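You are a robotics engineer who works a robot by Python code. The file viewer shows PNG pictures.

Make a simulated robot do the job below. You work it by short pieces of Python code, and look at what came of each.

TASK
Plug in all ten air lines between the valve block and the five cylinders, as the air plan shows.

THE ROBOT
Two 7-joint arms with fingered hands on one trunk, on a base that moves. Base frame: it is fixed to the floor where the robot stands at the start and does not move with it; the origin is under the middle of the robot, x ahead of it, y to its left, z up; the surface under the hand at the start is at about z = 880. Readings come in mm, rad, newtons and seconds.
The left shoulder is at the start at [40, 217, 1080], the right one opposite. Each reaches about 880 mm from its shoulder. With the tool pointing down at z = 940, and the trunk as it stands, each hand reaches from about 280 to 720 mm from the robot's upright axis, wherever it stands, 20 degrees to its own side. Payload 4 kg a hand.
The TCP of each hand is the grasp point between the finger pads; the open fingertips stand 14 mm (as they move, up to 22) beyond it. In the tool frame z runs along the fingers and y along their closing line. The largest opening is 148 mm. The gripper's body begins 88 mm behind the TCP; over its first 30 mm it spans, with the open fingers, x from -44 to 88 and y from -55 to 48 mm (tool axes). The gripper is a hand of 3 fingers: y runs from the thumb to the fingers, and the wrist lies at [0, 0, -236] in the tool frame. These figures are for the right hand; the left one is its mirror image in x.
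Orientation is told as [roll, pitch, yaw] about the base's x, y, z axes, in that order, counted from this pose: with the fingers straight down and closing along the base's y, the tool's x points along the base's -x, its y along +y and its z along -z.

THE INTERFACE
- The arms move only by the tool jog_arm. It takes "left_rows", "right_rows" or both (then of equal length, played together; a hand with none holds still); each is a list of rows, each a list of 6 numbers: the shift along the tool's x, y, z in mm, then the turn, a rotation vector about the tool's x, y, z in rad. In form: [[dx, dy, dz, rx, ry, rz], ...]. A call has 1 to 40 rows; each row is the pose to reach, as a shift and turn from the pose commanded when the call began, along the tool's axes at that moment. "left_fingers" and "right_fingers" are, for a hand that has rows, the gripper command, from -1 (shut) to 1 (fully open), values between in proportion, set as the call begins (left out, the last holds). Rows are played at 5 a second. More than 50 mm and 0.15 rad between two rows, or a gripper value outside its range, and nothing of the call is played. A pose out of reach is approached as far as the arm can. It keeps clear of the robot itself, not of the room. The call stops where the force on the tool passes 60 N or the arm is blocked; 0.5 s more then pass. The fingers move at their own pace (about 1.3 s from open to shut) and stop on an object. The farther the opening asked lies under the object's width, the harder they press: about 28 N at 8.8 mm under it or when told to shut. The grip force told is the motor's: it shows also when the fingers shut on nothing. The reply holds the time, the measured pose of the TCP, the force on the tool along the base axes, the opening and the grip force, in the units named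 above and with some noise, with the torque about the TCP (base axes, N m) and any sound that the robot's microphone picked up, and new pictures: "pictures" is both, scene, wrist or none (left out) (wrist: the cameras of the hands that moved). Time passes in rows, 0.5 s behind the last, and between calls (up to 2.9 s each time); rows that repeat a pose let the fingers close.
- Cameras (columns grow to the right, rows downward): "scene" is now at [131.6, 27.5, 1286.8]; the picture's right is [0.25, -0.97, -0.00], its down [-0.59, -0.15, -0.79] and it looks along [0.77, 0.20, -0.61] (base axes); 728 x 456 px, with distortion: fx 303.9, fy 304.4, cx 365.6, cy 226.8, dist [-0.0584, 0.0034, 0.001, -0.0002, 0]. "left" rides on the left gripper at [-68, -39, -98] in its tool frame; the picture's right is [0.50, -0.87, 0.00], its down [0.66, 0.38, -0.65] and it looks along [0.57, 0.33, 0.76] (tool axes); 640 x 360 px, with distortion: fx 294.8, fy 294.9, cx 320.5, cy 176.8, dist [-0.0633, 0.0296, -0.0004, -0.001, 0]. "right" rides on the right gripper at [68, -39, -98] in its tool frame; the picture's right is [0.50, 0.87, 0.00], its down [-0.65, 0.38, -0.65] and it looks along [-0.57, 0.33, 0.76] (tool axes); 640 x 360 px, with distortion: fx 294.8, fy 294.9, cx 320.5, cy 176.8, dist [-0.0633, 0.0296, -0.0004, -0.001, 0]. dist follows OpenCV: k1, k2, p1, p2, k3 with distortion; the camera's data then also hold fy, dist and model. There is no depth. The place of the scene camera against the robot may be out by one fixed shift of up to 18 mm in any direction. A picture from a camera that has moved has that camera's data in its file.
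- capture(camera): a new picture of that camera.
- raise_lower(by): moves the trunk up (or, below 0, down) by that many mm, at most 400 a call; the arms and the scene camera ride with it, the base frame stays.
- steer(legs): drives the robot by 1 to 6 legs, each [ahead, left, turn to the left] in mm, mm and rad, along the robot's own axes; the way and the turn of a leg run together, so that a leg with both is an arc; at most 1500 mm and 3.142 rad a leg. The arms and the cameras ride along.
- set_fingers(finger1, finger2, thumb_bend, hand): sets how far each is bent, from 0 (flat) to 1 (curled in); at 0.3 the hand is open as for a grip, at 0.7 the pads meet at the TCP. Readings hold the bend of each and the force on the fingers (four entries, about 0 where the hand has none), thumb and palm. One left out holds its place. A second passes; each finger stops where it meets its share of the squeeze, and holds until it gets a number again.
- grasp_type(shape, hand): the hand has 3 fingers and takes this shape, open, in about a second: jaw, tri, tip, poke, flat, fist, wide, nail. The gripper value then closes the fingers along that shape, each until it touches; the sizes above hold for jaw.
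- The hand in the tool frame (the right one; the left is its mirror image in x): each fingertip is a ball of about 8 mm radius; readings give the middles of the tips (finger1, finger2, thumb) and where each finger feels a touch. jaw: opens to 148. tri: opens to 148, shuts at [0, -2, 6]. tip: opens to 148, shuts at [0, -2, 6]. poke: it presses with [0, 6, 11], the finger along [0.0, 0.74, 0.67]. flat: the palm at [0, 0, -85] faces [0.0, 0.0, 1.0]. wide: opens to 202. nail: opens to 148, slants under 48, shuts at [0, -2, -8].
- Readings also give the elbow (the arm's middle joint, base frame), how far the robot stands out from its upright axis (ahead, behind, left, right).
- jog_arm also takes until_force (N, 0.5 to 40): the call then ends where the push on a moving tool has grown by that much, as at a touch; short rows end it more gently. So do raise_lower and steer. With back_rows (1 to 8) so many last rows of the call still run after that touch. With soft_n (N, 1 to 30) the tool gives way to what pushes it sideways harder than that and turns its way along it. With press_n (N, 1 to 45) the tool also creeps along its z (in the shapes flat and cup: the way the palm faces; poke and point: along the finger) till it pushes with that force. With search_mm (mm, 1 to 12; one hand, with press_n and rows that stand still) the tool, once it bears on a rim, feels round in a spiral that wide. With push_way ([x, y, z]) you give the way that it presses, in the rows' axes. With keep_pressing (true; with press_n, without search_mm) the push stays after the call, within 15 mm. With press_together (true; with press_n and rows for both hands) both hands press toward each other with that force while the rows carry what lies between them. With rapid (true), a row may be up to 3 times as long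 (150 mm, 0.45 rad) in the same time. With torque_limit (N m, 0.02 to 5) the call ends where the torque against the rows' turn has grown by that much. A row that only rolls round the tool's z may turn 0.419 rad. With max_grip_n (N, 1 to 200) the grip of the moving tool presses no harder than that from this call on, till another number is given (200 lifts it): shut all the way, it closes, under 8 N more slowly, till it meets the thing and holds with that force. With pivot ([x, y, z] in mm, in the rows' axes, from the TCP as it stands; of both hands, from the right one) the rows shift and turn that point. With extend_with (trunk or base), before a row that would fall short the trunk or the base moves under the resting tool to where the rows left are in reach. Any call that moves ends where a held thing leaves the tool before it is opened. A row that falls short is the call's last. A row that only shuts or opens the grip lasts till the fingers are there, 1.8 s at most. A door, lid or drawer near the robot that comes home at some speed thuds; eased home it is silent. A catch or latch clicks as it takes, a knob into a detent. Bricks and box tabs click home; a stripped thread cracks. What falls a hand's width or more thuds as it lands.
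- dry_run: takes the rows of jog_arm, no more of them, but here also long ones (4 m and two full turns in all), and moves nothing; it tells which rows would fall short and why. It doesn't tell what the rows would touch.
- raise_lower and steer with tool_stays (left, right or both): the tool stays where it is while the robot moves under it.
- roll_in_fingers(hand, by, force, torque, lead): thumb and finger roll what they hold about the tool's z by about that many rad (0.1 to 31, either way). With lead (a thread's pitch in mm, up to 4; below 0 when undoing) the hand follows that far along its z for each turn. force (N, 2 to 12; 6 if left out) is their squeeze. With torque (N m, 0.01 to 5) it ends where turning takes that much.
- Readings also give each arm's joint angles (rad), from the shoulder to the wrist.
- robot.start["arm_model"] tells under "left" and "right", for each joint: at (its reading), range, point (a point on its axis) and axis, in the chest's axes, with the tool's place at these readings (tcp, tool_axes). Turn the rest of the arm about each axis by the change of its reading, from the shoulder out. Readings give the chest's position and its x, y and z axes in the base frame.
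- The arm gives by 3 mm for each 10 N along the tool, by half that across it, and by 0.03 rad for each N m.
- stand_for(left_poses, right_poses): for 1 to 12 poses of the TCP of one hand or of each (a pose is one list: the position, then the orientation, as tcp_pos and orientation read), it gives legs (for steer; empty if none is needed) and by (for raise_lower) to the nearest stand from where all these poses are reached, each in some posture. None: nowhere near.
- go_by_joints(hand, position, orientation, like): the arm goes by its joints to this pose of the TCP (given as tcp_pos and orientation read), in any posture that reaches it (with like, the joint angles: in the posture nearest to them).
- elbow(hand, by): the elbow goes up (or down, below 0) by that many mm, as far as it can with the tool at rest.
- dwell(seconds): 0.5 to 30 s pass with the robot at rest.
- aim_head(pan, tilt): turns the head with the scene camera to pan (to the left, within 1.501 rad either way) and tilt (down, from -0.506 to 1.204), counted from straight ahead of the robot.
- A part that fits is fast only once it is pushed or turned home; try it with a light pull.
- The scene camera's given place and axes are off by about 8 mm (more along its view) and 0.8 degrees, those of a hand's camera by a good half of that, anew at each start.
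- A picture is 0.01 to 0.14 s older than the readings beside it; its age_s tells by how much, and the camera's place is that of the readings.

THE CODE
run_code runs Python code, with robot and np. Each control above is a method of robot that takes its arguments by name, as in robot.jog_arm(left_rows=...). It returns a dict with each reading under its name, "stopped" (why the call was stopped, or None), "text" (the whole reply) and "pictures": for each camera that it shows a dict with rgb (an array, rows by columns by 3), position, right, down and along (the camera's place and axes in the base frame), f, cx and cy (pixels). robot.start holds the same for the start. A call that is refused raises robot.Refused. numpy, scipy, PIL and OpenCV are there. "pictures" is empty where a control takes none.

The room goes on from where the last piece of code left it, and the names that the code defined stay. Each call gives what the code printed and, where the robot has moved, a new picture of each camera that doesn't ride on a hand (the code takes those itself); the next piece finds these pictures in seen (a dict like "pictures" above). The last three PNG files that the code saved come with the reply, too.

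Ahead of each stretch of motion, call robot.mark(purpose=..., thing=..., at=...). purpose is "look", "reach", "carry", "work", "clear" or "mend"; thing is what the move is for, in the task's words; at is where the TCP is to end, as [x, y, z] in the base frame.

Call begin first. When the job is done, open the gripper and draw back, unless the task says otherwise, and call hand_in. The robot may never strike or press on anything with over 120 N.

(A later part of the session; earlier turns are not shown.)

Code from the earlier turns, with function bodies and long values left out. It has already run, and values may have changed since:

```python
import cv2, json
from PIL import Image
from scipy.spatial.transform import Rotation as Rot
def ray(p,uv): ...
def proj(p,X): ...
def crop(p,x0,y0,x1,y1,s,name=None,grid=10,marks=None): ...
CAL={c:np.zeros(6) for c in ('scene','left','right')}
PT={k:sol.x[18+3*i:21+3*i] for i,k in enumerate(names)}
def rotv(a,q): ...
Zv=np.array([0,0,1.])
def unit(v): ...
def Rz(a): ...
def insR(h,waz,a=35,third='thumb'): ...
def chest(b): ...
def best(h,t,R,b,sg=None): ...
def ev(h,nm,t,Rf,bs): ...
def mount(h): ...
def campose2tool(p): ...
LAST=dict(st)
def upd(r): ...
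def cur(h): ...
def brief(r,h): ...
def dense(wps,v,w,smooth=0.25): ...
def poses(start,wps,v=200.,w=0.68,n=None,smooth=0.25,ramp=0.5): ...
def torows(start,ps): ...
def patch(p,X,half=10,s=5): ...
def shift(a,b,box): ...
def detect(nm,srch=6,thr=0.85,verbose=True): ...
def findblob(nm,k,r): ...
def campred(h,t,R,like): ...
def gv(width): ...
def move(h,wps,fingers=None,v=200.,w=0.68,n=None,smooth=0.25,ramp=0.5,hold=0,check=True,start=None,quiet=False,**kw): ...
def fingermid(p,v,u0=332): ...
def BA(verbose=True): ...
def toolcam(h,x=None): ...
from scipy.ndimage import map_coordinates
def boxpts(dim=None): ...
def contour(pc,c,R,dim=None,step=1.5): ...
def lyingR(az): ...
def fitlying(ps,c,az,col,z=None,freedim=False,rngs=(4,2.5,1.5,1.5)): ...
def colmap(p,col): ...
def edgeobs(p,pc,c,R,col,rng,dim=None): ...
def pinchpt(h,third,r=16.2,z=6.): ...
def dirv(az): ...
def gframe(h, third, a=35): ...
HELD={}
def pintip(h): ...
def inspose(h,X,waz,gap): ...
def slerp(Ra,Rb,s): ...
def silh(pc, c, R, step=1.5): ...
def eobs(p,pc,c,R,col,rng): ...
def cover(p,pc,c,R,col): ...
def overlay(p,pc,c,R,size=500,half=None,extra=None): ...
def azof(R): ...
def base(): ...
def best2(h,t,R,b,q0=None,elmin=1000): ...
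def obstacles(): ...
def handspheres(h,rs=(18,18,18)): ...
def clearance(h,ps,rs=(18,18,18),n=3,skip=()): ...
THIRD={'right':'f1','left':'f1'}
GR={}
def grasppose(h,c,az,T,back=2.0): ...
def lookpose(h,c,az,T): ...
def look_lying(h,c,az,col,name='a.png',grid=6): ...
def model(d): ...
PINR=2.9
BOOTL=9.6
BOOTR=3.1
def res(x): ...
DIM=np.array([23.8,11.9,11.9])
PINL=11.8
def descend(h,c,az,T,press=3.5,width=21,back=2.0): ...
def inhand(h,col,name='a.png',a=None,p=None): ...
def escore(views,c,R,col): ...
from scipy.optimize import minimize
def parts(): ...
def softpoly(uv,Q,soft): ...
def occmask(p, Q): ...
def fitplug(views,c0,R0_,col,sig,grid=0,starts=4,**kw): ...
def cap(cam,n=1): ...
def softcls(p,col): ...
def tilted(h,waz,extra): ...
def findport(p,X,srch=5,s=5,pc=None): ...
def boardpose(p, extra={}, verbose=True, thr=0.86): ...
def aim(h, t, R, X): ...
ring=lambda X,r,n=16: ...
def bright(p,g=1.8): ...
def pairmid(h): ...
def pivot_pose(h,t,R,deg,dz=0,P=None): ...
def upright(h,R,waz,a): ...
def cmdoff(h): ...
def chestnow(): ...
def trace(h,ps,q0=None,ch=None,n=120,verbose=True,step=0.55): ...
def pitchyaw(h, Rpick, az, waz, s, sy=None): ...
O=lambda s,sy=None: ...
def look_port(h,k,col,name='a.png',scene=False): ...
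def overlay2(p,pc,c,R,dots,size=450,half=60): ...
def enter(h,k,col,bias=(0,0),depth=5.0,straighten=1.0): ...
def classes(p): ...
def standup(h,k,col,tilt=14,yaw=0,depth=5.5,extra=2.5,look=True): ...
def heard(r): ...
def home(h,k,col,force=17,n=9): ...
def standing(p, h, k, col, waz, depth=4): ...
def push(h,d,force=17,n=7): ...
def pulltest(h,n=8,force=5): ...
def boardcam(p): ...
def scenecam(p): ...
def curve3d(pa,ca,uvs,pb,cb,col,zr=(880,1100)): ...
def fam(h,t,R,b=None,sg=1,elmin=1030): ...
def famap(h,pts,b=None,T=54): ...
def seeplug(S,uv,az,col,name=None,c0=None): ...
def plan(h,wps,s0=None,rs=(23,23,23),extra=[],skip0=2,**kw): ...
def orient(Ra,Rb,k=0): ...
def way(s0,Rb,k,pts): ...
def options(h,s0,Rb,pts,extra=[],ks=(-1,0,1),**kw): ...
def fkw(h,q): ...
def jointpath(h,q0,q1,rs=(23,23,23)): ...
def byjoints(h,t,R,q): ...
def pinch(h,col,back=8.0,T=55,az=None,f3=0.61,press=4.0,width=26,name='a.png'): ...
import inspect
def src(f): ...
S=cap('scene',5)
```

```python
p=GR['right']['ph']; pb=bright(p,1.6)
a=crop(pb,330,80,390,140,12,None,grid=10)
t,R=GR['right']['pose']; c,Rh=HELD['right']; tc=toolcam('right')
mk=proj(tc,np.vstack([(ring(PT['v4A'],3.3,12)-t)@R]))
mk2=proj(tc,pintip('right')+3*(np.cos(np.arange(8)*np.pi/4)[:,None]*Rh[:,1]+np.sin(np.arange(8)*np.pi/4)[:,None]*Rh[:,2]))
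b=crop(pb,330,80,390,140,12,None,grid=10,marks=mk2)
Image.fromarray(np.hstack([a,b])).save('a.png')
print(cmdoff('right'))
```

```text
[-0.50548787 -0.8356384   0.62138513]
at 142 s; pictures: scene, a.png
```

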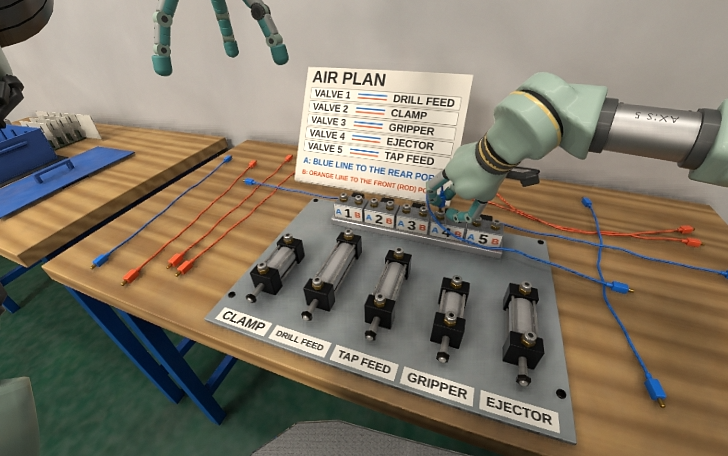

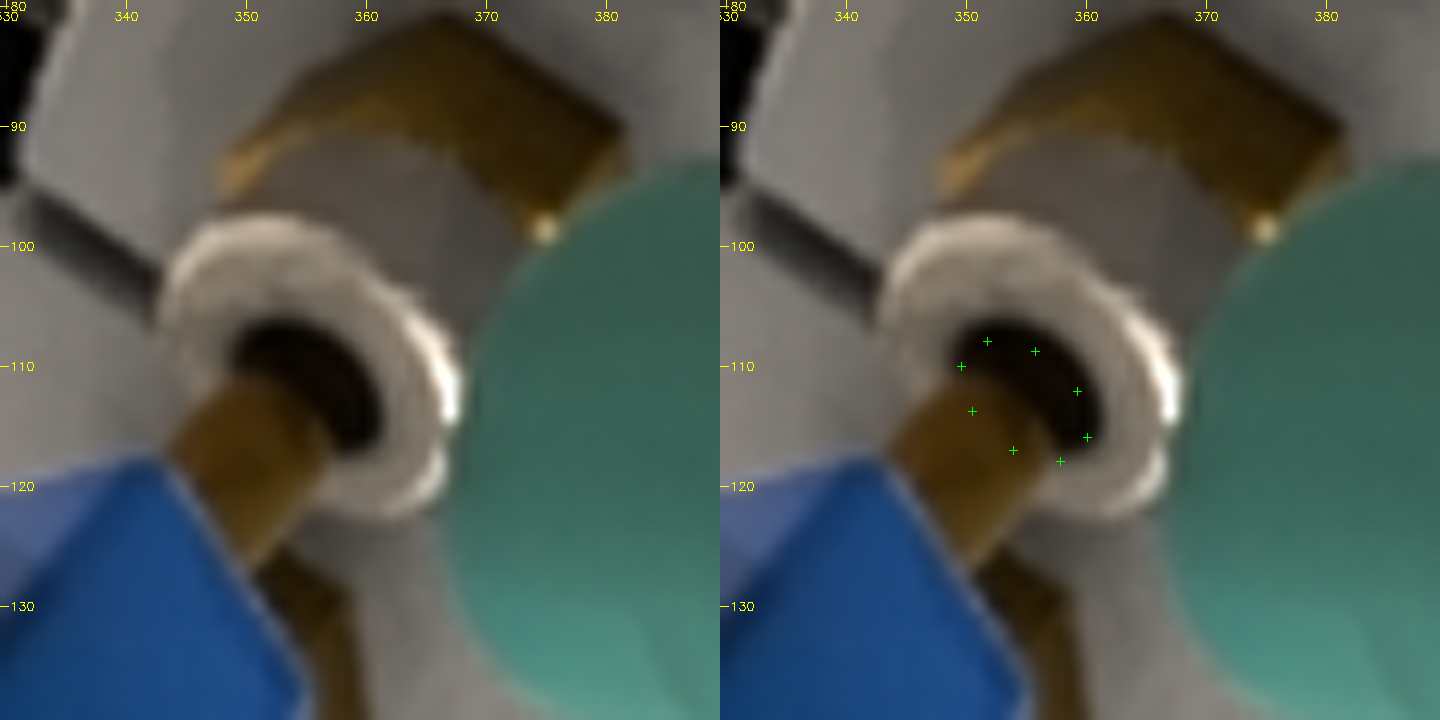

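```python
S=cap('scene',8); pc=scenecam(S); t,R=GR['right']['pose']; c,Rh=HELD['right']
uv=proj(pc,PT['v4A']); print(uv, proj(pc,t+R@pintip('right')))
Sb=bright(S,1.4)
a=crop(Sb,425,185,465,225,16,None,grid=10)
b=crop(Sb,425,185,465,225,16,None,grid=10,marks=np.vstack([proj(pc,ring(PT['v4A'],7,8)),proj(pc,t+R@pintip('right')),proj(pc,t+R@c),proj(pc,t+R@(c+Rh[:,0]*12))]))
Image.fromarray(np.hstack([a,b])).save('a.png')
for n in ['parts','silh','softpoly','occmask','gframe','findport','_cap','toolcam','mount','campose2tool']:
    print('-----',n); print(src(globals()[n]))
```

```text
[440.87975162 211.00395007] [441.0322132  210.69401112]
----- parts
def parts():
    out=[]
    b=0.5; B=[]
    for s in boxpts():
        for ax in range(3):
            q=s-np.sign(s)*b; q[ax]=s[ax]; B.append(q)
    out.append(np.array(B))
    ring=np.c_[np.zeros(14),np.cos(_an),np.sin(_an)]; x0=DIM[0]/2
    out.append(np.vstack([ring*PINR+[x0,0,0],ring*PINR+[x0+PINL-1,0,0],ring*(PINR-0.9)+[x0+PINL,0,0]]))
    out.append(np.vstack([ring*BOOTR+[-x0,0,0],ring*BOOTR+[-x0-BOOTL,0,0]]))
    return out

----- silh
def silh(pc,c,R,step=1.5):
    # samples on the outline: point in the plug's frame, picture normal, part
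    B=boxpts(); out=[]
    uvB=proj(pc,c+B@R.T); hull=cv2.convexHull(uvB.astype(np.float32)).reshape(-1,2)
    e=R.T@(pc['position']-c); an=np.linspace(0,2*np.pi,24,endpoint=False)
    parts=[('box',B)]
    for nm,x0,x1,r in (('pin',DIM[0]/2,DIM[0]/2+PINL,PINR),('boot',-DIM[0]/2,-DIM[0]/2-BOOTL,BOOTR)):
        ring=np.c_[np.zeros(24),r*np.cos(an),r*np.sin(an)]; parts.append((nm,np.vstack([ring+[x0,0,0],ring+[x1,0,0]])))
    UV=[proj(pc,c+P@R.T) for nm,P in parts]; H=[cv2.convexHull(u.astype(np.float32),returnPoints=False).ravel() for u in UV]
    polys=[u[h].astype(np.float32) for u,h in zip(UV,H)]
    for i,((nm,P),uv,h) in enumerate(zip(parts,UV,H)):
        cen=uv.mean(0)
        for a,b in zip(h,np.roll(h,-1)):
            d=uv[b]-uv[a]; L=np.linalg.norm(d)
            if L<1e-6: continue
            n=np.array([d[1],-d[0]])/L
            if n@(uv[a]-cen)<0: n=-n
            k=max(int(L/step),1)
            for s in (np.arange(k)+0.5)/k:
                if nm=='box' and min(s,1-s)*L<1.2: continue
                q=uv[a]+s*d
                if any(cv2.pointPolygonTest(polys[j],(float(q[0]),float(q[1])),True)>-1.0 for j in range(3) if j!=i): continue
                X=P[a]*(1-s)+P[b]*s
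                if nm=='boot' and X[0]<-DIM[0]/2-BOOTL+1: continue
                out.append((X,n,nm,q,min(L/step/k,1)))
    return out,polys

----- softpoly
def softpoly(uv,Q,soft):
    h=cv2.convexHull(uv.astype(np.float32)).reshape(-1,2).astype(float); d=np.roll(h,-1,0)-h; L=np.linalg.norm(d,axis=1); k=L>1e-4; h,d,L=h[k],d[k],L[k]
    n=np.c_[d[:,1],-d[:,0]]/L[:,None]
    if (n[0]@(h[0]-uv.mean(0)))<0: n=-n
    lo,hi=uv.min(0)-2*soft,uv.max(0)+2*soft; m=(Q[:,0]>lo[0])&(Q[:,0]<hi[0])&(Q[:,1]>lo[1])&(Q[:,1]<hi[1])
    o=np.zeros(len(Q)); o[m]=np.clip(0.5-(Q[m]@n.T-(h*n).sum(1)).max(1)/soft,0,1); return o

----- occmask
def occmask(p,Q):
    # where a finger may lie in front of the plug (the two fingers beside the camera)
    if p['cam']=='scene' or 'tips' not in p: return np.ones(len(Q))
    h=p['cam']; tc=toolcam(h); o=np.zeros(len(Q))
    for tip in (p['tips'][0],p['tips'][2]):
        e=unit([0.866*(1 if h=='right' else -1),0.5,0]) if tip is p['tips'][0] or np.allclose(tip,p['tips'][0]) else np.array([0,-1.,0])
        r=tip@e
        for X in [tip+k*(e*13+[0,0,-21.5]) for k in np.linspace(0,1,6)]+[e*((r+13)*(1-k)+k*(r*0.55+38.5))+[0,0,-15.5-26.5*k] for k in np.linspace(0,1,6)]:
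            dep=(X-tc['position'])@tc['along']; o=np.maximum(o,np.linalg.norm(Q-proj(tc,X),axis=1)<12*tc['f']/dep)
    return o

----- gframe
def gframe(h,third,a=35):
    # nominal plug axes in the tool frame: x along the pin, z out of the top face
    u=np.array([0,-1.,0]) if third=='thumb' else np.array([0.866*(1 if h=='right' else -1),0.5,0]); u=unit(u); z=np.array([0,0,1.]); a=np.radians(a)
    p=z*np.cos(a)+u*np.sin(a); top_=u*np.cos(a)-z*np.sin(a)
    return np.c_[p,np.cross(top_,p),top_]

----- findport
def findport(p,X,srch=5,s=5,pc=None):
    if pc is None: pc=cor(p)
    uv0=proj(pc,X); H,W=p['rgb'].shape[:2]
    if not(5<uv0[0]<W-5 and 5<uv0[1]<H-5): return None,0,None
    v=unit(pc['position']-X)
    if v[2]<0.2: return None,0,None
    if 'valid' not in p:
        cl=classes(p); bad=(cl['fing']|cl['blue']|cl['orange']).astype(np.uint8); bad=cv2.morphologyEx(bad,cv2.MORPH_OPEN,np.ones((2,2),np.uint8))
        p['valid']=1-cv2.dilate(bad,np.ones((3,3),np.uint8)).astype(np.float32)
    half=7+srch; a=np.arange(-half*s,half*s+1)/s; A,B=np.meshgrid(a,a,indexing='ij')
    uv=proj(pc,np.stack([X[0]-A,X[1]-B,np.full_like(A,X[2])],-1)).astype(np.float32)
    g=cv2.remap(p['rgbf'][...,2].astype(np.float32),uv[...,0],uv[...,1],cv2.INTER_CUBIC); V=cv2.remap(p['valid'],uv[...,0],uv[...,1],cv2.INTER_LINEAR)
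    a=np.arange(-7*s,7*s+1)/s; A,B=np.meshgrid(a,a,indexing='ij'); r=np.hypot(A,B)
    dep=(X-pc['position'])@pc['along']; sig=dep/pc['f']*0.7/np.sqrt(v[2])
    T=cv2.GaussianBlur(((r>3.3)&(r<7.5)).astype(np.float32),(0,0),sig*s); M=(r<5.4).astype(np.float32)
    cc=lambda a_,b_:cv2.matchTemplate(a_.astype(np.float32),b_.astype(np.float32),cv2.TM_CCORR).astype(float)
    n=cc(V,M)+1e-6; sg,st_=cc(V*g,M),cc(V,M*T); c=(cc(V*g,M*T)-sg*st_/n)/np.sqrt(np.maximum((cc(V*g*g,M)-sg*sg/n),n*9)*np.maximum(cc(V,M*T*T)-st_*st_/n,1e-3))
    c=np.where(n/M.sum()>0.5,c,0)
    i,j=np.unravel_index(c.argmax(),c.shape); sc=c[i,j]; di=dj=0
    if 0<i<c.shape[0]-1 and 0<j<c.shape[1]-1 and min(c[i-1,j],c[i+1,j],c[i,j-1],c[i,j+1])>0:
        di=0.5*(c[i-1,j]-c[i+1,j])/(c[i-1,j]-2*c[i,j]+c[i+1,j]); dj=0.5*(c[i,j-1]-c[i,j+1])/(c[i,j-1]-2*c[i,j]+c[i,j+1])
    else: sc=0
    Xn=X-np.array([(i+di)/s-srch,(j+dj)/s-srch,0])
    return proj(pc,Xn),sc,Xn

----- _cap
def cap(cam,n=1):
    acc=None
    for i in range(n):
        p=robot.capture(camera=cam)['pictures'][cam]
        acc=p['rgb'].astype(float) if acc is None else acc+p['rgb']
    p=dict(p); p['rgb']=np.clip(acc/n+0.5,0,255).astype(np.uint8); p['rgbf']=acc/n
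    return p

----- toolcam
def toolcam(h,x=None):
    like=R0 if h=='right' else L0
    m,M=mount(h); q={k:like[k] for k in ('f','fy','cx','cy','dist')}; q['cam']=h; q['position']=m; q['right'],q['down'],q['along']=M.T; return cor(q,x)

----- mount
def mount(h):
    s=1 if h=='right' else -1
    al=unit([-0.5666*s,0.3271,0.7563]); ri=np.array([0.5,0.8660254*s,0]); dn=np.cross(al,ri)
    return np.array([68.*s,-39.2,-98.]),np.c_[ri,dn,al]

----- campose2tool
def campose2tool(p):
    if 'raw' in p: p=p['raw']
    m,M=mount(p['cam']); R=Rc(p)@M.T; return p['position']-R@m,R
at 142 s; pictures: a.png
```

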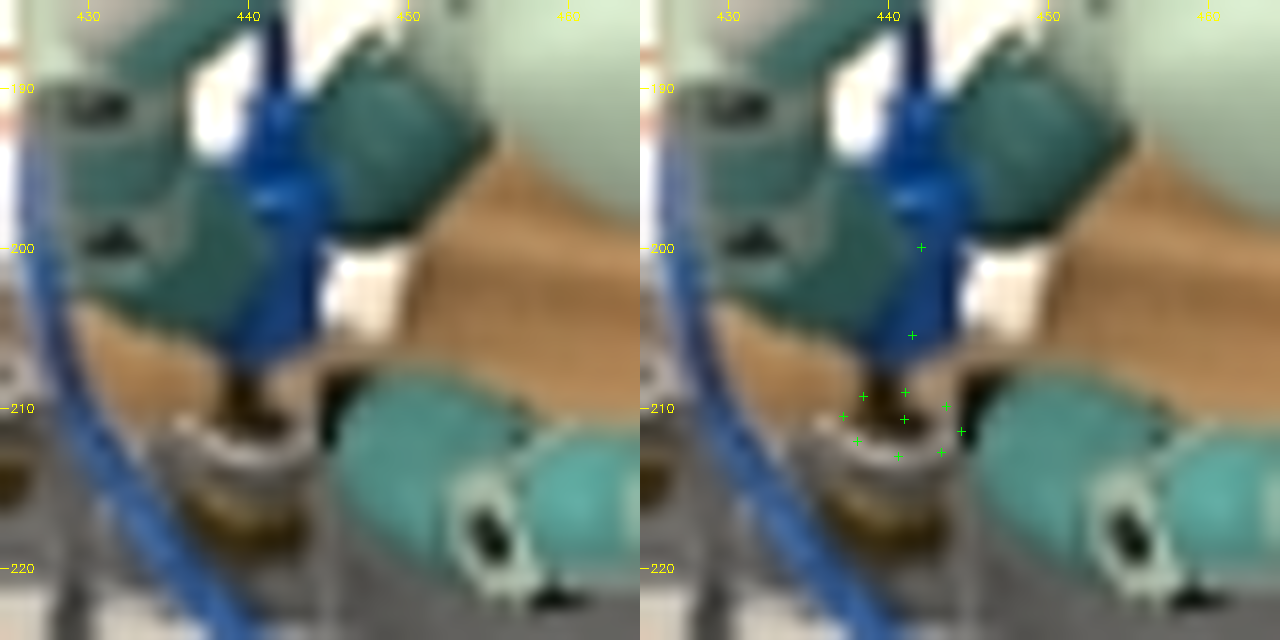

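```python
def intool(pc,t,R):
    q=dict(pc); q.pop('raw',None); q['position']=R.T@(pc['position']-t)
    for k in ('right','down','along'): q[k]=R.T@pc[k]
    return q
def fit2(views,c0,R0_,col,sig,wpin=3.,wv=None,x0=None,verbose=False):
    sig=np.array(sig,float); f=lambda x:(c0+R0_@x[:3],R0_@Rot.from_rotvec(x[3:]).as_matrix()); PP=parts(); V=[]
    for i,(p,pc) in enumerate(views):
        uv=proj(pc,c0); dep=(c0-pc['position'])@pc['along']; sc=pc['f']/dep; hf=int(32*sc)+3; Hh,Ww=p['rgb'].shape[:2]
        xs=np.arange(max(int(uv[0])-hf,0),min(int(uv[0])+hf,Ww)); ys=np.arange(max(int(uv[1])-hf,0),min(int(uv[1])+hf,Hh))
        X,Y=np.meshgrid(xs,ys); X,Y=X.ravel(),Y.ravel(); Q=np.c_[X,Y].astype(float)
        m,fg,br=[a[Y,X] for a in softcls(p,col)]; occ=fg*occmask(p,Q)
        V.append((pc,Q,m-(1-m-occ).clip(0,1),wpin*(br-(1-br-occ-m).clip(0,1)-0.3*m),(1 if wv is None else wv[i])/sc))
    def score(x,soft=1.2):
        c,R=f(x); s=0
        for pc,Q,w,wp,k in V:
            U=[proj(pc,c+P@R.T) for P in PP]; b,pn,bt=[softpoly(u,Q,soft) for u in U]
            body=np.maximum(b,bt)
            if (pc['position']-c)@R[:,0]>DIM[0]/2: body=body*(1-pn)
            else: pn=pn*(1-body)
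            s+=(body@w+pn@wp)*k
        return s/3-0.5*((x/sig)**2).sum()
    st_=np.minimum(sig,[2,2,2,.1,.1,.1]); y=np.zeros(6) if x0 is None else x0/st_
    for k in (1,0.7,0.4,0.2):
        s=minimize(lambda y:-score(y*st_),y,method='Nelder-Mead',options=dict(initial_simplex=np.vstack([y,y+np.eye(6)*k]),maxfev=400,xatol=0.02,fatol=0.02)); y=s.x
    return (*f(y*st_),y*st_,-s.fun)
h='right'; p=GR[h]['ph']; t,R=GR[h]['pose']; tc=toolcam(h); pcs=intool(pc,t,R)
G=gframe(h,'f1',35); P0=pairmid(h); c0=P0+G@[2,0,-1.5]; c_,R_=HELD[h]
x0=np.r_[G.T@(c_-c0),Rot.from_matrix(G.T@R_).as_rotvec()]
ims=[]
for views,wp in (([(p,tc)],3),([(p,tc),(S,pcs)],0.8),([(p,tc),(S,pcs)],3)):
    c,Rh,x,s=fit2(views,c0,G,'blue',[3,.5,3,.1,.2,.06],wp,x0=x0)
    print(x.round(2),round(s,1),'pin-port',(t+R@(c+Rh[:,0]*(DIM[0]/2+PINL))-PT['v4A']).round(1),'axis',(R@Rh[:,0]).round(2))
    ims.append(np.vstack([overlay(bright(p,1.5),tc,c+0,Rh,450,half=55),overlay(bright(S,1.3),pcs,c,Rh,450,half=16)]))
Image.fromarray(np.hstack(ims)).save('a.png')
m,fg,br=softcls(p,'blue'); A=np.dstack([br,fg,m])[80:190,280:390]; m,fg,br=softcls(S,'blue'); B=np.dstack([br,fg,m])[185:220,424:459]
Image.fromarray(np.hstack([cv2.resize((A*255).astype(np.uint8),(550,550),interpolation=0),cv2.resize((B*255).astype(np.uint8),(550,550),interpolation=0)])).save('b.png')
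```

```text
[ 3.44  0.23  1.3  -0.05 -0.02 -0.09] 195.3 pin-port [0.  0.5 0.6] axis [-0.01 -0.01 -1.  ]
[ 3.91 -0.64 -0.07 -0.1  -0.07 -0.06] 210.2 pin-port [0.  0.8 0.1] axis [-0.03 -0.06 -1.  ]
[ 4.34 -0.76 -0.09 -0.05 -0.04 -0.07] 213.3 pin-port [ 0.3  1.6 -0.4] axis [-0.02 -0.03 -1.  ]
at 142 s; pictures: a.png, b.png
```

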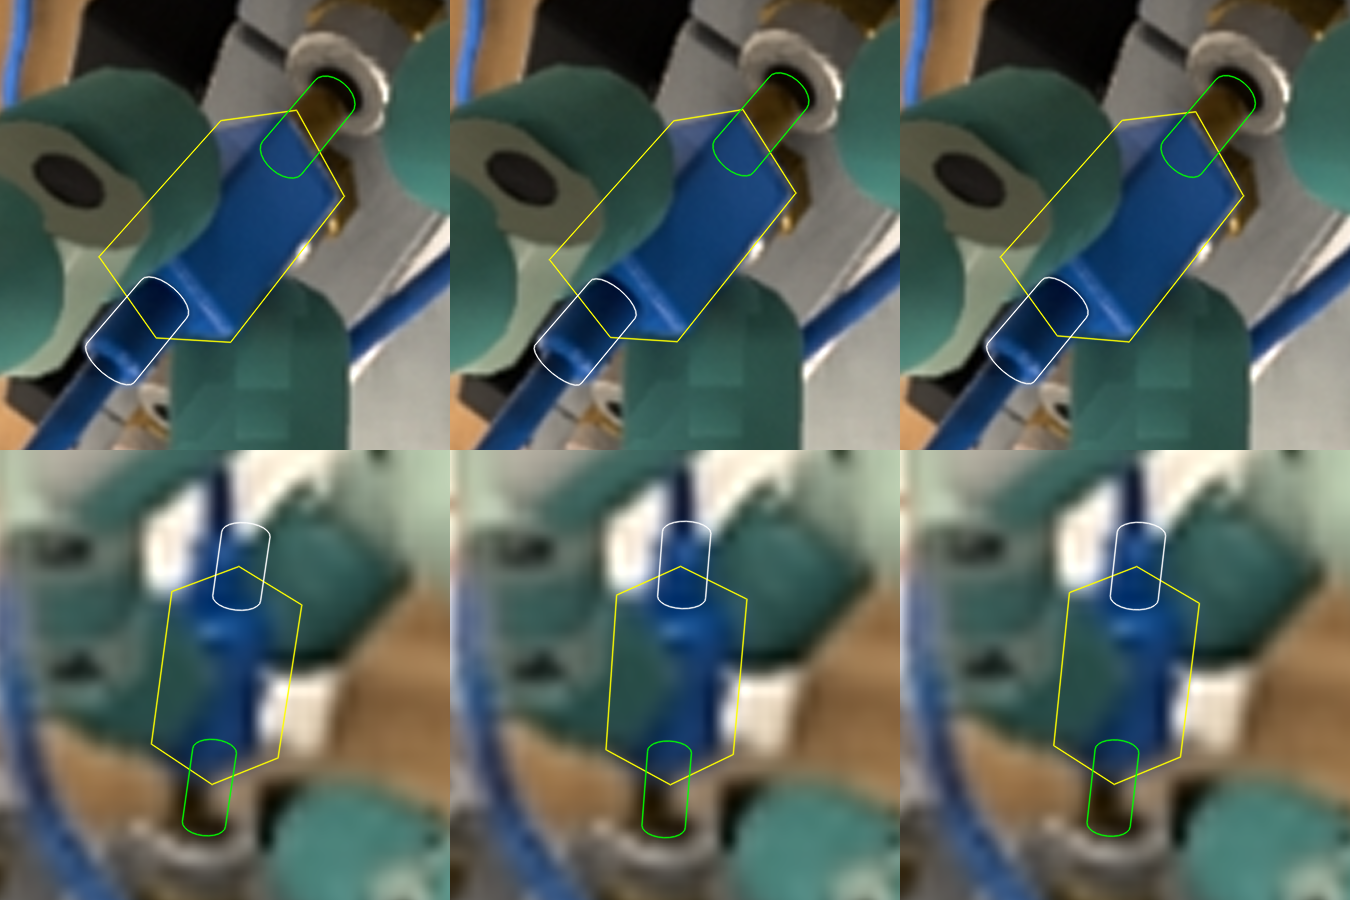

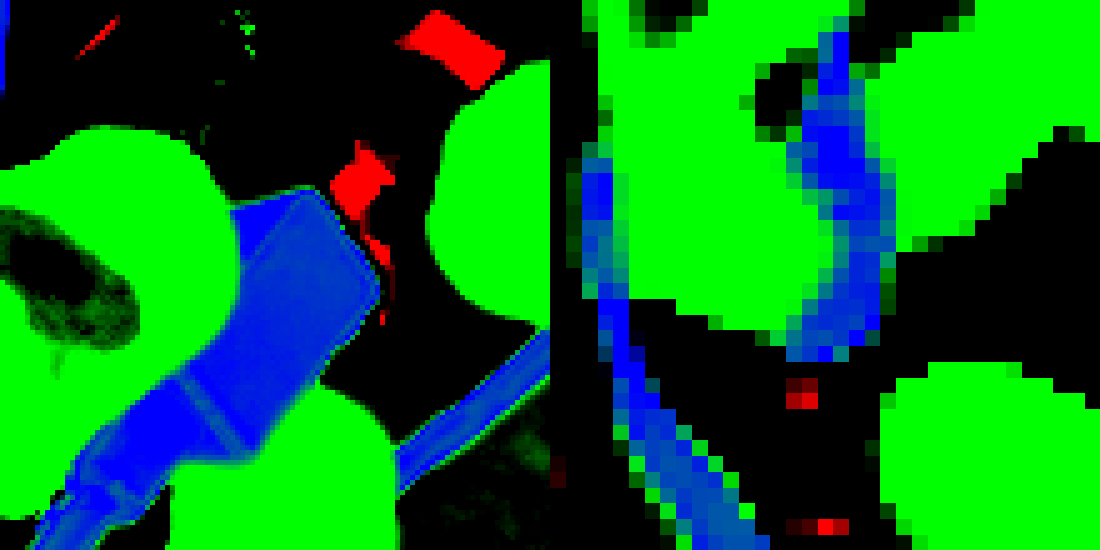

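```python
from scipy.ndimage import gaussian_filter
def grads(p,s=0.6):
    k='gr%.1f'%s
    if k not in p:
        a=np.sqrt(p['rgbf']+6); p[k]=np.concatenate([gaussian_filter(a,(s,s,0),order=(0,1,0)),gaussian_filter(a,(s,s,0),order=(1,0,0))],2).astype(np.float32)
    return p[k]
def edgesamples(p,pc,c,R,col,dims=None,inner=True):
    Lx,W,PL,PR=(DIM[0],DIM[1],PINL,PINR) if dims is None else dims
    e=R.T@(pc['position']-c); hs=np.array([Lx/2,W/2,W/2]); X=[];T=[];K=[]
    for ax in range(3):
        a,b=[i for i in range(3) if i!=ax]
        for sa in (-1,1):
            for sb in (-1,1):
                va,vb=sa*e[a]>hs[a],sb*e[b]>hs[b]
                if not(va or vb) or (va and vb and not inner): continue
                for u in np.arange(-hs[ax]+1.2,hs[ax]-1.1,0.8):
                    q=np.zeros(3); q[ax]=u; q[a]=sa*(hs[a]-0.2); q[b]=sb*(hs[b]-0.2); X.append(q); T.append(np.eye(3)[ax]); K.append(1 if va and vb else 0)
    an=np.arctan2(e[2],e[1]); rr=lambda a:np.array([0,np.cos(a),np.sin(a)])
    for s in (-1,1):
        for u in np.arange(Lx/2+0.5,Lx/2+PL-1,0.5): X.append(rr(an+s*np.pi/2)*PR+[u,0,0]); T.append([1,0,0]); K.append(2)
        for u in np.arange(-Lx/2-BOOTL+1.5,-Lx/2-0.5,0.8): X.append(rr(an+s*np.pi/2)*BOOTR+[u,0,0]); T.append([1,0,0]); K.append(4)
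    side=an if e[0]<Lx/2+PL else an+np.pi
    for a in side+np.linspace(-1.1,1.1,15): X.append(rr(a)*(PR-0.15)+[Lx/2+PL-0.6,0,0]); T.append(rr(a+np.pi/2)); K.append(3)
    X,T,K=np.array(X),np.array(T,float),np.array(K); uv=proj(pc,c+X@R.T); polys=silh(pc,c,R)[1]; ins=lambda j,m:np.array([cv2.pointPolygonTest(polys[j],(float(q[0]),float(q[1])),True)>m for q in uv])
    ok=np.ones(len(X),bool); front=e[0]>Lx/2
    if front: ok&=~((K<2)&ins(1,-1))
    else: ok&=~((K>=2)&(K<4)&ins(0,-1.5))
    if e[0]<-Lx/2: ok&=~((K<2)&ins(2,-1))
    else: ok&=~((K==4)&ins(0,-1.5))
    cen=proj(pc,c+X*[1,0,0]@R.T); d=cen-uv; d=d/np.maximum(np.linalg.norm(d,axis=1),1e-6)[:,None]
    fg=softcls(p,col)[1]; g=lambda q:map_coordinates(fg,q[:,::-1].T,order=1,mode='nearest')
    k=pc['f']/((c-pc['position'])@pc['along'])
    ok&=~((g(uv+d*1.5*k)>0.6)|((K==1)&(g(uv)>0.5)))
    return X[ok],T[ok],K[ok]
def edgescore(p,pc,c,R,ES,s,wk=(1,0.6,1,2,0.4)):
    X,T,K=ES; uv=proj(pc,c+X@R.T); t=proj(pc,c+(X+0.2*T)@R.T)-uv; t/=np.linalg.norm(t,axis=1)[:,None]; G=grads(p,s)
    g=cv2.remap(G[...,:3],uv[:,:1].astype(np.float32),uv[:,1:].astype(np.float32),cv2.INTER_CUBIC)[:,0],cv2.remap(G[...,3:],uv[:,:1].astype(np.float32),uv[:,1:].astype(np.float32),cv2.INTER_CUBIC)[:,0]
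    gn=np.linalg.norm(-g[0]*t[:,1:]+g[1]*t[:,:1],axis=1); gt=np.linalg.norm(g[0]*t[:,:1]+g[1]*t[:,1:],axis=1)
    v=np.sqrt(np.maximum(gn-0.7*gt,0)+0.05); return (v*np.array(wk)[K]).sum()
def edgefit(views,c0,G,col,sig,x0,dims=None,tries=6,wv=(1,0.35),seed=0):
    sig=np.array(sig,float); f=lambda x:(c0+G@x[:3],G@Rot.from_rotvec(x[3:]).as_matrix()); st_=np.minimum(sig,[.7,.7,.7,.05,.05,.05]); rs_=np.random.RandomState(seed)
    ES=[edgesamples(p,pc,*f(x0),col,dims,inner=p['cam']!='scene') for p,pc in views]; ray_=G.T@unit(c0-views[0][1]['position'])
    def sc(x,s): 
        c,R=f(x); return sum(w*edgescore(p,pc,c,R,E,s) for (p,pc),E,w in zip(views,ES,wv))-0.5*((x/sig)**2).sum()
    out=[]
    for i in range(tries):
        y=(x0+np.r_[ray_*(i-tries/2+1)*1.0,0,0,0])/st_
        for s,k in ((1.2,1.),(0.6,0.6),(0.6,0.3)):
            r=minimize(lambda y:-sc(y*st_,s),y,method='Nelder-Mead',options=dict(initial_simplex=np.vstack([y,y+np.eye(6)*k*rs_.choice([-1,1],6)]),maxfev=350,xatol=0.02,fatol=0.01)); y=r.x
        out.append((r.fun,y*st_))
    out.sort(key=lambda a:a[0]); return (*f(out[0][1]),out,ES)
def showES(p,pc,c,R,E,size=500,half=50,g=1.5):
    uv=proj(pc,c+R[:,0]*3); s=size/(2*half); M=np.array([[s,0,size/2-uv[0]*s],[0,s,size/2-uv[1]*s]])
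    im=cv2.warpAffine(bright(p,g)['rgb'],M,(size,size),flags=cv2.INTER_CUBIC)
    for q in proj(pc,c+E[0]@R.T): cv2.circle(im,tuple(np.round((q*s+M[:,2])*16).astype(int).tolist()),16,(255,255,0),-1,cv2.LINE_AA,4)
    return im
import time; t0=time.time()
c,Rh,out,ES=edgefit([(p,tc)],c0,G,'blue',[3,1,3,.1,.2,.08],x0); print(time.time()-t0)
for s,x in out:
    cc,RR=c0+G@x[:3],G@Rot.from_rotvec(x[3:]).as_matrix(); print(round(-s,1),x.round(2),'pin-port',(t+R@(cc+RR[:,0]*(DIM[0]/2+PINL))-PT['v4A']).round(1),'axis',(R@RR[:,0]).round(2))
Image.fromarray(np.hstack([showES(p,tc,c,Rh,ES[0],800,48),overlay(bright(S,1.3),pcs,c,Rh,800,half=16)])).save('a.png'); print(PINR,BOOTR,BOOTL)
```

```text
10.506857872009277
160.7 [ 4.34 -0.83 -0.   -0.19 -0.15 -0.  ] pin-port [-0.3 -1.6 -0. ] axis [-0.04 -0.17 -0.99]
160.7 [ 4.33 -0.82 -0.01 -0.18 -0.15  0.  ] pin-port [-0.3 -1.7 -0. ] axis [-0.04 -0.17 -0.99]
160.7 [ 4.19 -0.68  0.17 -0.19 -0.15 -0.  ] pin-port [-0.3 -1.8  0.1] axis [-0.04 -0.16 -0.99]
159.3 [ 3.38  0.07  1.13 -0.18 -0.14 -0.01] pin-port [-0.5 -2.6  0.9] axis [-0.04 -0.15 -0.99]
134.8 [ 3.34 -0.46  0.25 -0.18 -0.02 -0.08] pin-port [0.4 1.6 0.6] axis [-0.01 -0.01 -1.  ]
134.7 [ 3.68 -0.75 -0.18 -0.17 -0.03 -0.08] pin-port [0.5 2.  0.3] axis [-0.01 -0.02 -1.  ]
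2.9 3.1 9.6
at 142 s; pictures: a.png
```

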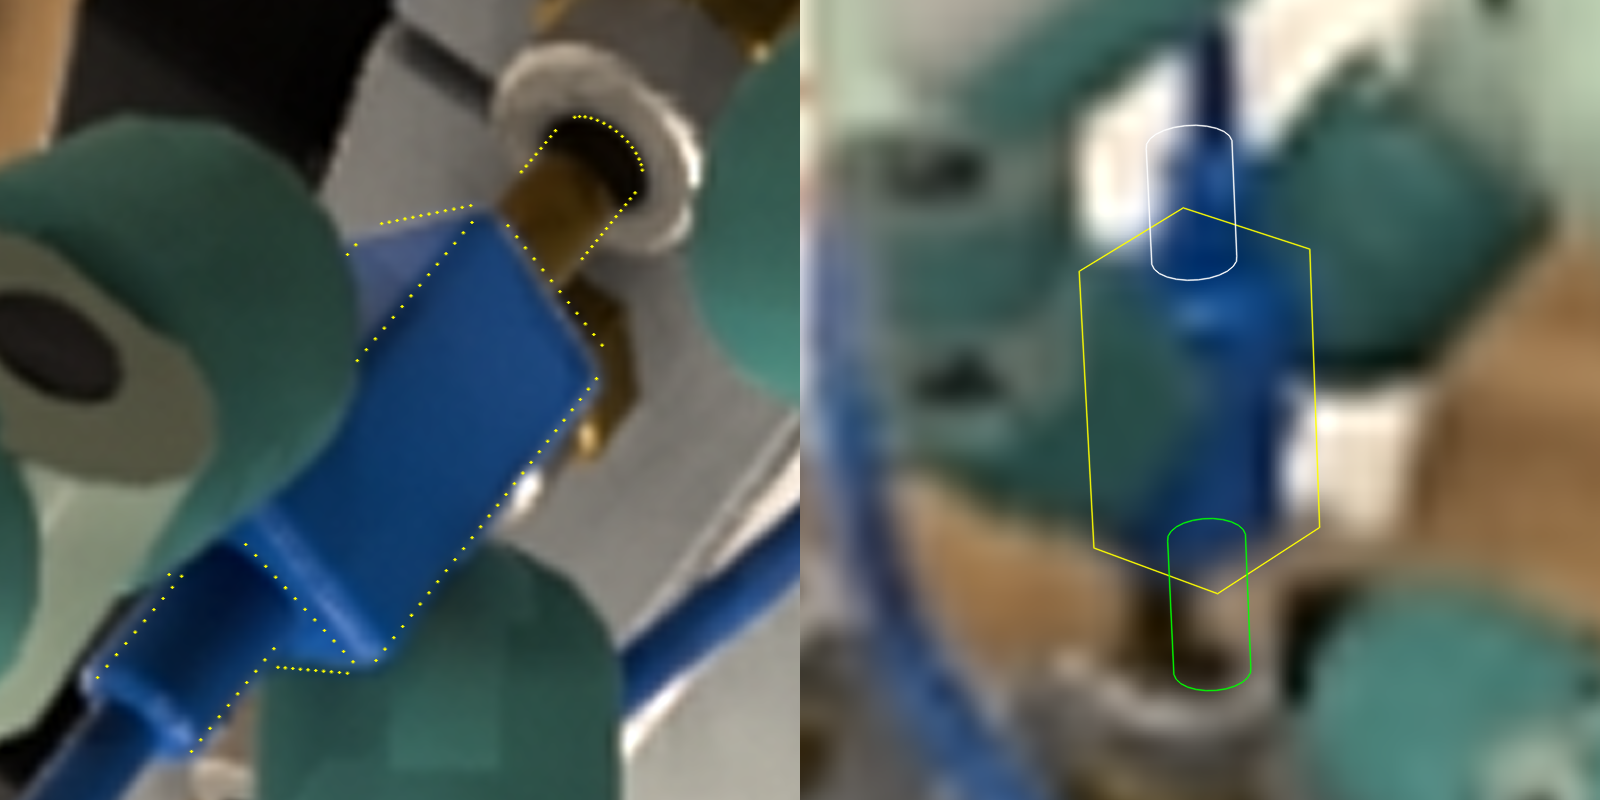

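```python
HIST=[]
def tipshift(p,tc,c,R):
    # shift in the picture from the model's pin tip to the real one
    x0=DIM[0]/2; tip=c+R[:,0]*(x0+PINL); u0=proj(tc,tip); a=unit(u0-proj(tc,tip-R[:,0]*4)); n=np.array([-a[1],a[0]]); k=tc['f']/((tip-tc['position'])@tc['along'])
    ol=proj(tc,c+parts()[1]@R.T)-u0; e0=(ol@a).max(); w0,w1=(ol[14:28]@n).min(),(ol[14:28]@n).max()
    I=np.sqrt(p['rgbf']+6); smp=lambda A,N:np.stack([map_coordinates(I[...,i],[u0[1]+A*a[1]+N*n[1],u0[0]+A*a[0]+N*n[0]],order=3,mode='nearest',prefilter=True) for i in range(3)],-1)
    dn=0.; da=0.
    for it in range(2):
        A,N=np.meshgrid(e0+da-k*np.linspace(2.5,5,7),np.arange(-14,14.01,0.1),indexing='ij'); P=smp(A,N); g=np.sqrt(np.linalg.norm(np.gradient(gaussian_filter(P,(0,3,0)),axis=1),axis=2)).mean(0); Ns=N[0]
        chroma=(P[...,0]-P[...,2]).mean(0)/P[...,0].mean(0)
        ds=np.arange(-4,4.01,0.1); sc=[(np.interp(w0+d,Ns,g)+np.interp(w1+d,Ns,g))/g.max()+1.5*chroma[(Ns>w0+d)&(Ns<w1+d)].mean() for d in ds]; dn=ds[int(np.argmax(sc))]
        A,N=np.meshgrid(np.arange(e0-9,e0+7,0.1),(w0+w1)/2+dn+k*np.linspace(-1.0,1.0,5),indexing='ij'); P=smp(A,N).mean(1); As=A[:,0]
        ref=P[As<e0-7].mean(0); D=np.linalg.norm(P-ref,axis=1); g=np.linalg.norm(np.gradient(gaussian_filter(P,(3,0)),axis=0),axis=1)*10
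        pk=[i for i in range(1,len(g)-1) if g[i]>=g[i-1] and g[i]>g[i+1] and g[i]>0.6 and D[min(i+15,len(D)-1)]>2.0]
        da=As[pk[0]]-e0+0.15 if pk else 0.
    return a*da+n*dn,(round(da,1),round(dn,1),[round(As[i]-e0,1) for i in pk])
def settip(h,p,d=None,deeper=0.):
    tc=toolcam(h); c,R=HELD[h]; info=None
    if d is None: d,info=tipshift(p,tc,c,R)
    tip=pintip(h); v=ray(tc,proj(tc,tip)+d)[0]; new=tc['position']+v*(np.linalg.norm(tip-tc['position'])+deeper)
    HELD[h]=(c+new-tip,R); return d,info
def tipview(p,h,size=450,half=18,dots=None):
    tc=toolcam(h); c,R=HELD[h]; uv=proj(tc,pintip(h)); s=size/(2*half); M=np.array([[s,0,size/2-uv[0]*s],[0,s,size/2-uv[1]*s]])
    im=cv2.warpAffine((np.clip(p['rgbf']/255*1.3,0,1)**0.7*255).astype(np.uint8),M,(size,size),flags=cv2.INTER_CUBIC)
    H=cv2.convexHull(proj(tc,c+parts()[1]@R.T).astype(np.float32)).reshape(-1,2)
    for a,b in zip(H,np.roll(H,-1,0)):
        for q in np.linspace(a,b,max(int(np.linalg.norm(b-a)),1),endpoint=False): cv2.circle(im,tuple(np.round((q*s+M[:,2])*16).astype(int).tolist()),20,(0,255,0),-1,cv2.LINE_AA,4)
    if dots is not None:
        for q in proj(tc,dots): cv2.circle(im,tuple(np.round((q*s+M[:,2])*16).astype(int).tolist()),20,(255,0,255),-1,cv2.LINE_AA,4)
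    return im
keep=HELD[h]; print(settip(h,p)); e=t+R@pintip(h)-PT['v4A']; print(e.round(1))
v=R@unit(pintip(h)-tc['position']); print('ray',v.round(2),'on the rim',(e-v*e[2]/v[2]).round(1),'deeper',-e[2]/v[2])
Image.fromarray(tipview(p,h,700,20,(ring(PT['v4A'],3.3,16)-t)@R)).save('a.png')
```

```text
(array([-1.66648333,  1.79870323]), (-2.5, -0.1, [-2.6, 3.0]))
[-0.1  0.5  1.8]
ray [ 0.17  0.74 -0.65] on the rim [0.4 2.6 0. ] deeper 2.8017799923905096
at 142 s; pictures: a.png
```

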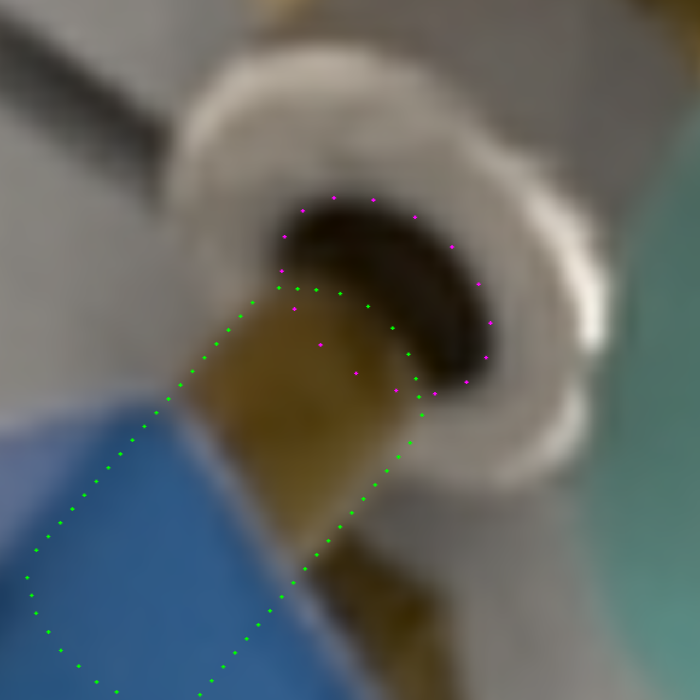

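```python
def look_port(h,k,col,name='a.png',deeper=2.0,tip=True):
    p=inhand(h,col,name=None); t,R=boardpose(p); tc=toolcam(h); HIST.append((h,k,col,{a:p[a] for a in ('rgbf','cam','tips','position','right','down','along')},HELD[h]))
    if tip: print('tip',settip(h,p,deeper=deeper)[1],end=' ')
    else: settip(h,p,np.zeros(2),deeper)
    e=t+R@pintip(h)-PT[k]; print('pin - port',e.round(1),'axis',(R@HELD[h][1][:,0]).round(3),'tilt',np.degrees(np.arccos(-R[2,2])).round(0),'port seen',k in p['ports'])
    g=np.clip(110/np.median(p['rgbf'][60:200,260:400]),1,2); pb=bright(p,g)
    if name: Image.fromarray(np.hstack([cv2.resize(pb['rgb'],(800,450),interpolation=cv2.INTER_CUBIC),tipview(p,h,450,26,(ring(PT[k],3.3,16)-t)@R)])).save(name)
    GR[h].update(pose=(t,R),e=e); return t,R
def enter(h,k,col,depth=5.0,straighten=0.7,s0=4.5,s1=1.6,look=True):
    t,R=GR[h]['pose']; X=PT[k]; ax=R@HELD[h][1][:,0]
    Rn=Rot.from_rotvec(Rot.align_vectors([-Zv],[ax])[0].as_rotvec()*straighten).as_matrix()@R
    v=Rn@unit(pintip(h)-toolcam(h)['position']); e=t+R@pintip(h)-X; A=-s0*v; E=[]
    if e[2]<1.5: E+=[np.r_[e[:2],2.5],np.r_[(e[:2]+A[:2])/2,max(A[2],2.5)]]
    n=max(int(np.ceil(np.linalg.norm(A-e)/3.0)),1)
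    E+=[A] if E else [e+(A-e)*(i+1)/n for i in range(n)]
    m=len(E); E+=[s*v for s in np.linspace(-s0,s1,int(np.ceil((s0+s1)/1.4))+1)[1:]]
    B=E[-1]; n=int(np.ceil((depth+B[2])/1.4)); E+=[B+(np.array([0,0,-depth])-B)*(i+1)/n for i in range(n)]
    ps=[]
    for i,x in enumerate(E):
        Ri_=slerp(R,Rn,min((i+1)/m,1)); ps.append((X+x-Ri_@pintip(h),Ri_))
    r=upd(robot.jog_arm(**{h+'_rows':torows((t,R),ps)},until_force=3))
    print('rows',len(ps),'stopped:',(r['stopped'] or '')[:30],'F',r[h+'_ft_force'],r[h+'_finger forces'],heard(r))
    if look: return look_port(h,k,col,tip=False)
settip(h,p,np.zeros(2),2.8)
robot.mark(purpose='work',thing='blue air line, plug into valve 4 port A',at=[738,97,975])
_=enter('right','v4A','blue',s0=2.8,s1=0.8,straighten=0.3)
```

```text
rows 10 stopped: stopped in row 10 (right hand) F [-0.7, 0.4, 2.2] [0.0, 9.1, 0.1, 0.0, 9.0, 0.0] []
pinch in plug frame [-4.9 -0.7  0.5] turn [-0.11 -0.05 -0.09] third [13.4 -0.  24.3] pair gap 23.9 pin [ 8.5  8.6 28.6]  176.3
ports {'c2r': [-0.0, 0.1], 'v1A': [0.4, 0.0], 'v2B': [-0.2, -0.3], 'v4A': [-0.0, 0.1], 'v4B': [0.0, -0.1]} shift [ 0.  -0.4 -0.2] [-0.0005  0.0006  0.0008]
pin - port [-0.7 -1.4 -2.9] axis [-0.024 -0.023 -0.999] tilt 37.0 port seen True
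at 145 s; pictures: scene, a.png
```

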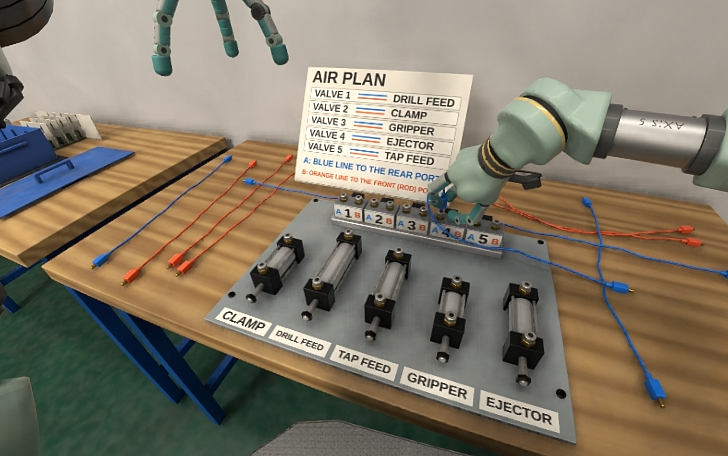

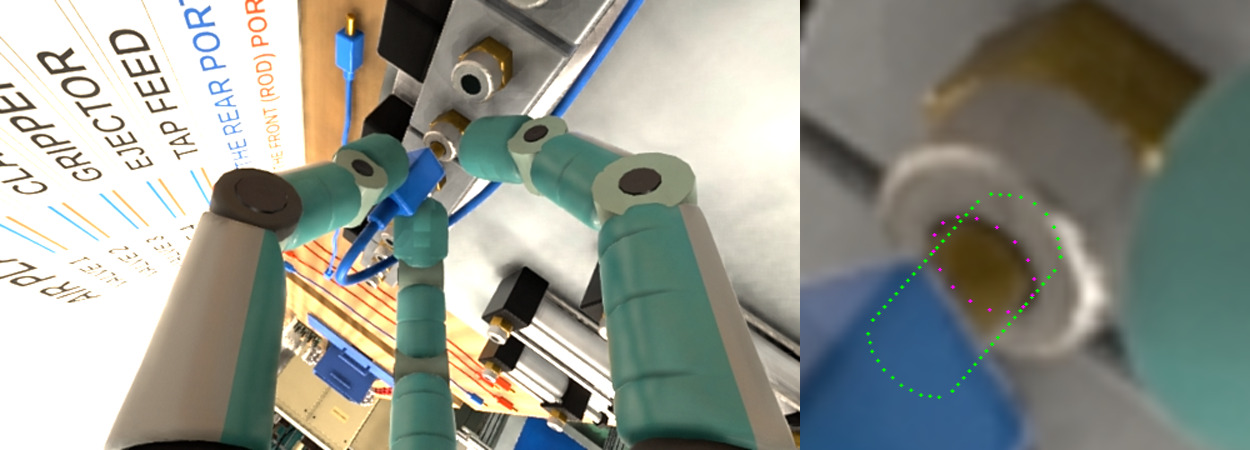

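```python
import functools
def standup(h,k,col,tilt=14,yaw=0,depth=5.5,extra=2.5,look=True):
    t,R=GR[h]['pose']; e=GR[h]['e']; dz=-(depth+e[2]+extra); P=pairmid(h); Pw=t+R@P
    c,Rh=HELD[h]; Rw=R@Rh; waz=np.degrees(np.arctan2(Rw[1,2],Rw[0,2])); Rn=insR(h,waz+yaw,tilt,THIRD[h])
    off=Rh.T@(P-c); Pe=np.r_[PT[k][:2]+(dirv(waz+yaw)*off[2])[:2],Pw[2]+dz]
    n1=max(int(np.ceil(-dz/2.2)),1); ang=Rot.from_matrix(Rn@R.T).magnitude(); n2=int(np.ceil(ang/0.085))+1
    ps=[]
    for i in range(1,n1+1): ps.append((Pw+(Pe-Pw)*[0.5*i/n1,0.5*i/n1,0.85*i/n1]-R@P,R))
    for s in (1-np.cos(np.pi*np.arange(1,n2+1)/n2))/2:
        Ri_=slerp(R,Rn,s); ps.append((Pw+(Pe-Pw)*[0.5+s/2,0.5+s/2,0.85+0.15*s]-Ri_@P,Ri_))
    rows=torows((t,R),ps); d=robot.dry_run(**{h+'_rows':rows}); print('shift of the pinch',(Pe-Pw).round(1),'waz',round(waz))
    if not d['text'].startswith('every'): print(d['text']); raise RuntimeError
    r=upd(robot.jog_arm(**{h+'_rows':rows},until_force=10))
    print('stopped:',r['stopped'],'F',r[h+'_ft_force'],r[h+'_finger forces'],heard(r))
    GR[h]['a']=tilt
    if look: return look_port(h,k,col,tip=False)
_=standup('right','v4A','blue',depth=5.0,extra=2.0)
```

```text
shift of the pinch [ 0.   0.7 -4.1] waz -130
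stopped: None F [1.2, -0.7, 5.1] [0.0, 8.2, 0.1, 0.0, 10.5, 0.0] []
pinch in plug frame [-4.8 -0.3  0.4] turn [-0.06 -0.09 -0.03] third [ 5.  -0.8 30. ] pair gap 23.9 pin [ 1.2  2.  33.1]  122.4
ports {'c2f': [-0.1, -0.0], 'c2r': [0.9, 0.4], 'c3r': [-0.2, 0.2], 'v1A': [0.0, -0.2], 'v1B': [-0.1, -0.0], 'v2A': [-0.1, 0.0], 'v2B': [-0.1, -0.1], 'v3A': [0.1, 0.1], 'v4B': [-0.0, -0.1]} shift [ 0.5 -0.6  0.6] [0.0009 0.0015 0.0001]
pin - port [-0.7  0.2 -6.1] axis [-0.074 -0.043 -0.996] tilt 14.0 port seen False
at 147 s; pictures: scene, a.png
```

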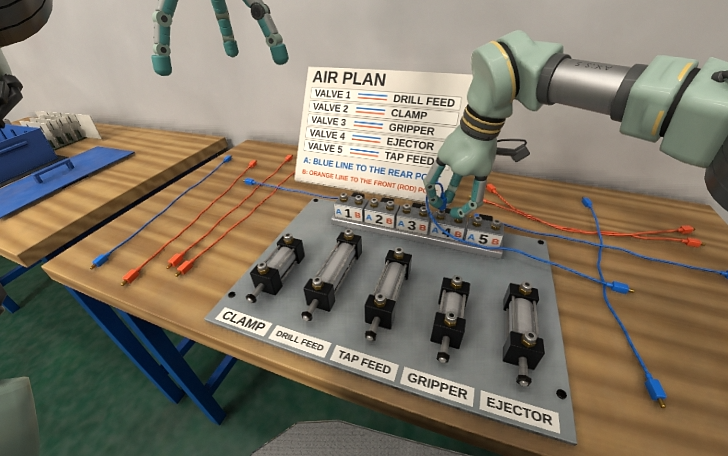

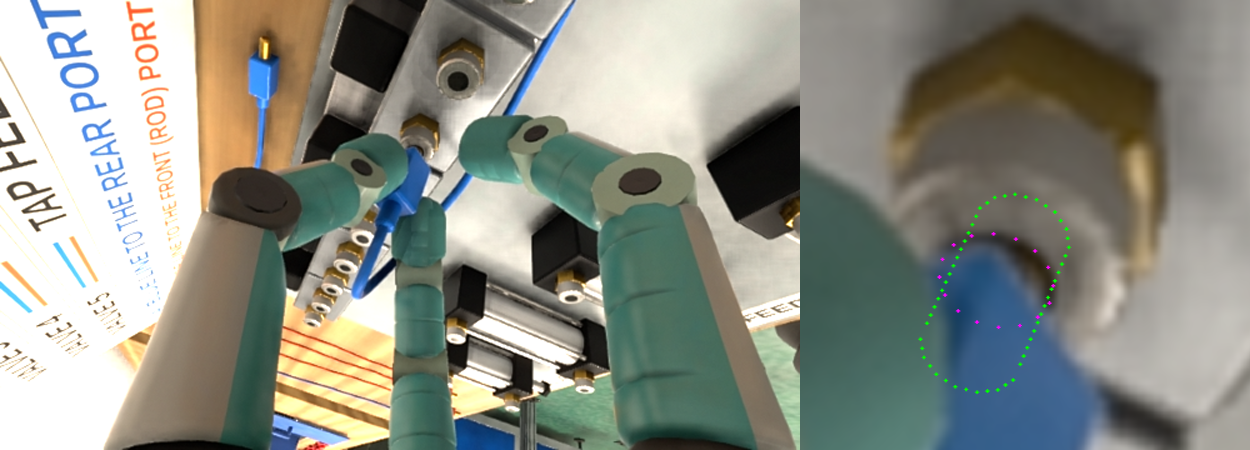

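```python
def squeeze(h,k,col,n=7,keep=1.5):
    t,R=cur(h); F=np.array(LAST[h+'_ft_force']); up=max(F[2]-keep,0)*0.6
    rows=torows((t,R),[(t+[0,0,up],R)]*n)
    r=upd(robot.jog_arm(**{h+'_rows':rows,h+'_fingers':-1}))
    print('stopped:',r['stopped'],'F',r[h+'_ft_force'],r[h+'_finger forces'],r[h+'_fingertips'],heard(r))
    p=cap(h,5); t,R=boardpose(p,verbose=False); tips=t+np.array(r[h+'_fingertips'])@R.T-PT[k]; print('tips - port',tips.round(1).tolist(),'cmd',cmdoff(h).round(1))
    GR[h].update(pose=(t,R),ph=p); Image.fromarray(cv2.resize(bright(p,1.2)['rgb'][40:260,200:500],None,fx=3,fy=3,interpolation=cv2.INTER_CUBIC)).save('a.png')
squeeze('right','v4A','blue')
```

```text
stopped: None F [0.6, -1.5, -3.6] [18.7, 22.2, 0.0, 0.0, 24.6, 0.0] [[1.7, 2.3, 2.2], [-11.2, 10.6, 4.7], [-0.4, -9.6, 4.8]] []
tips - port [[-6.1, -8.0, 25.0], [-11.7, 6.5, 24.3], [6.2, -7.8, 24.3]] cmd [-1.   0.1  0.1]
at 149 s; pictures: scene, a.png
```

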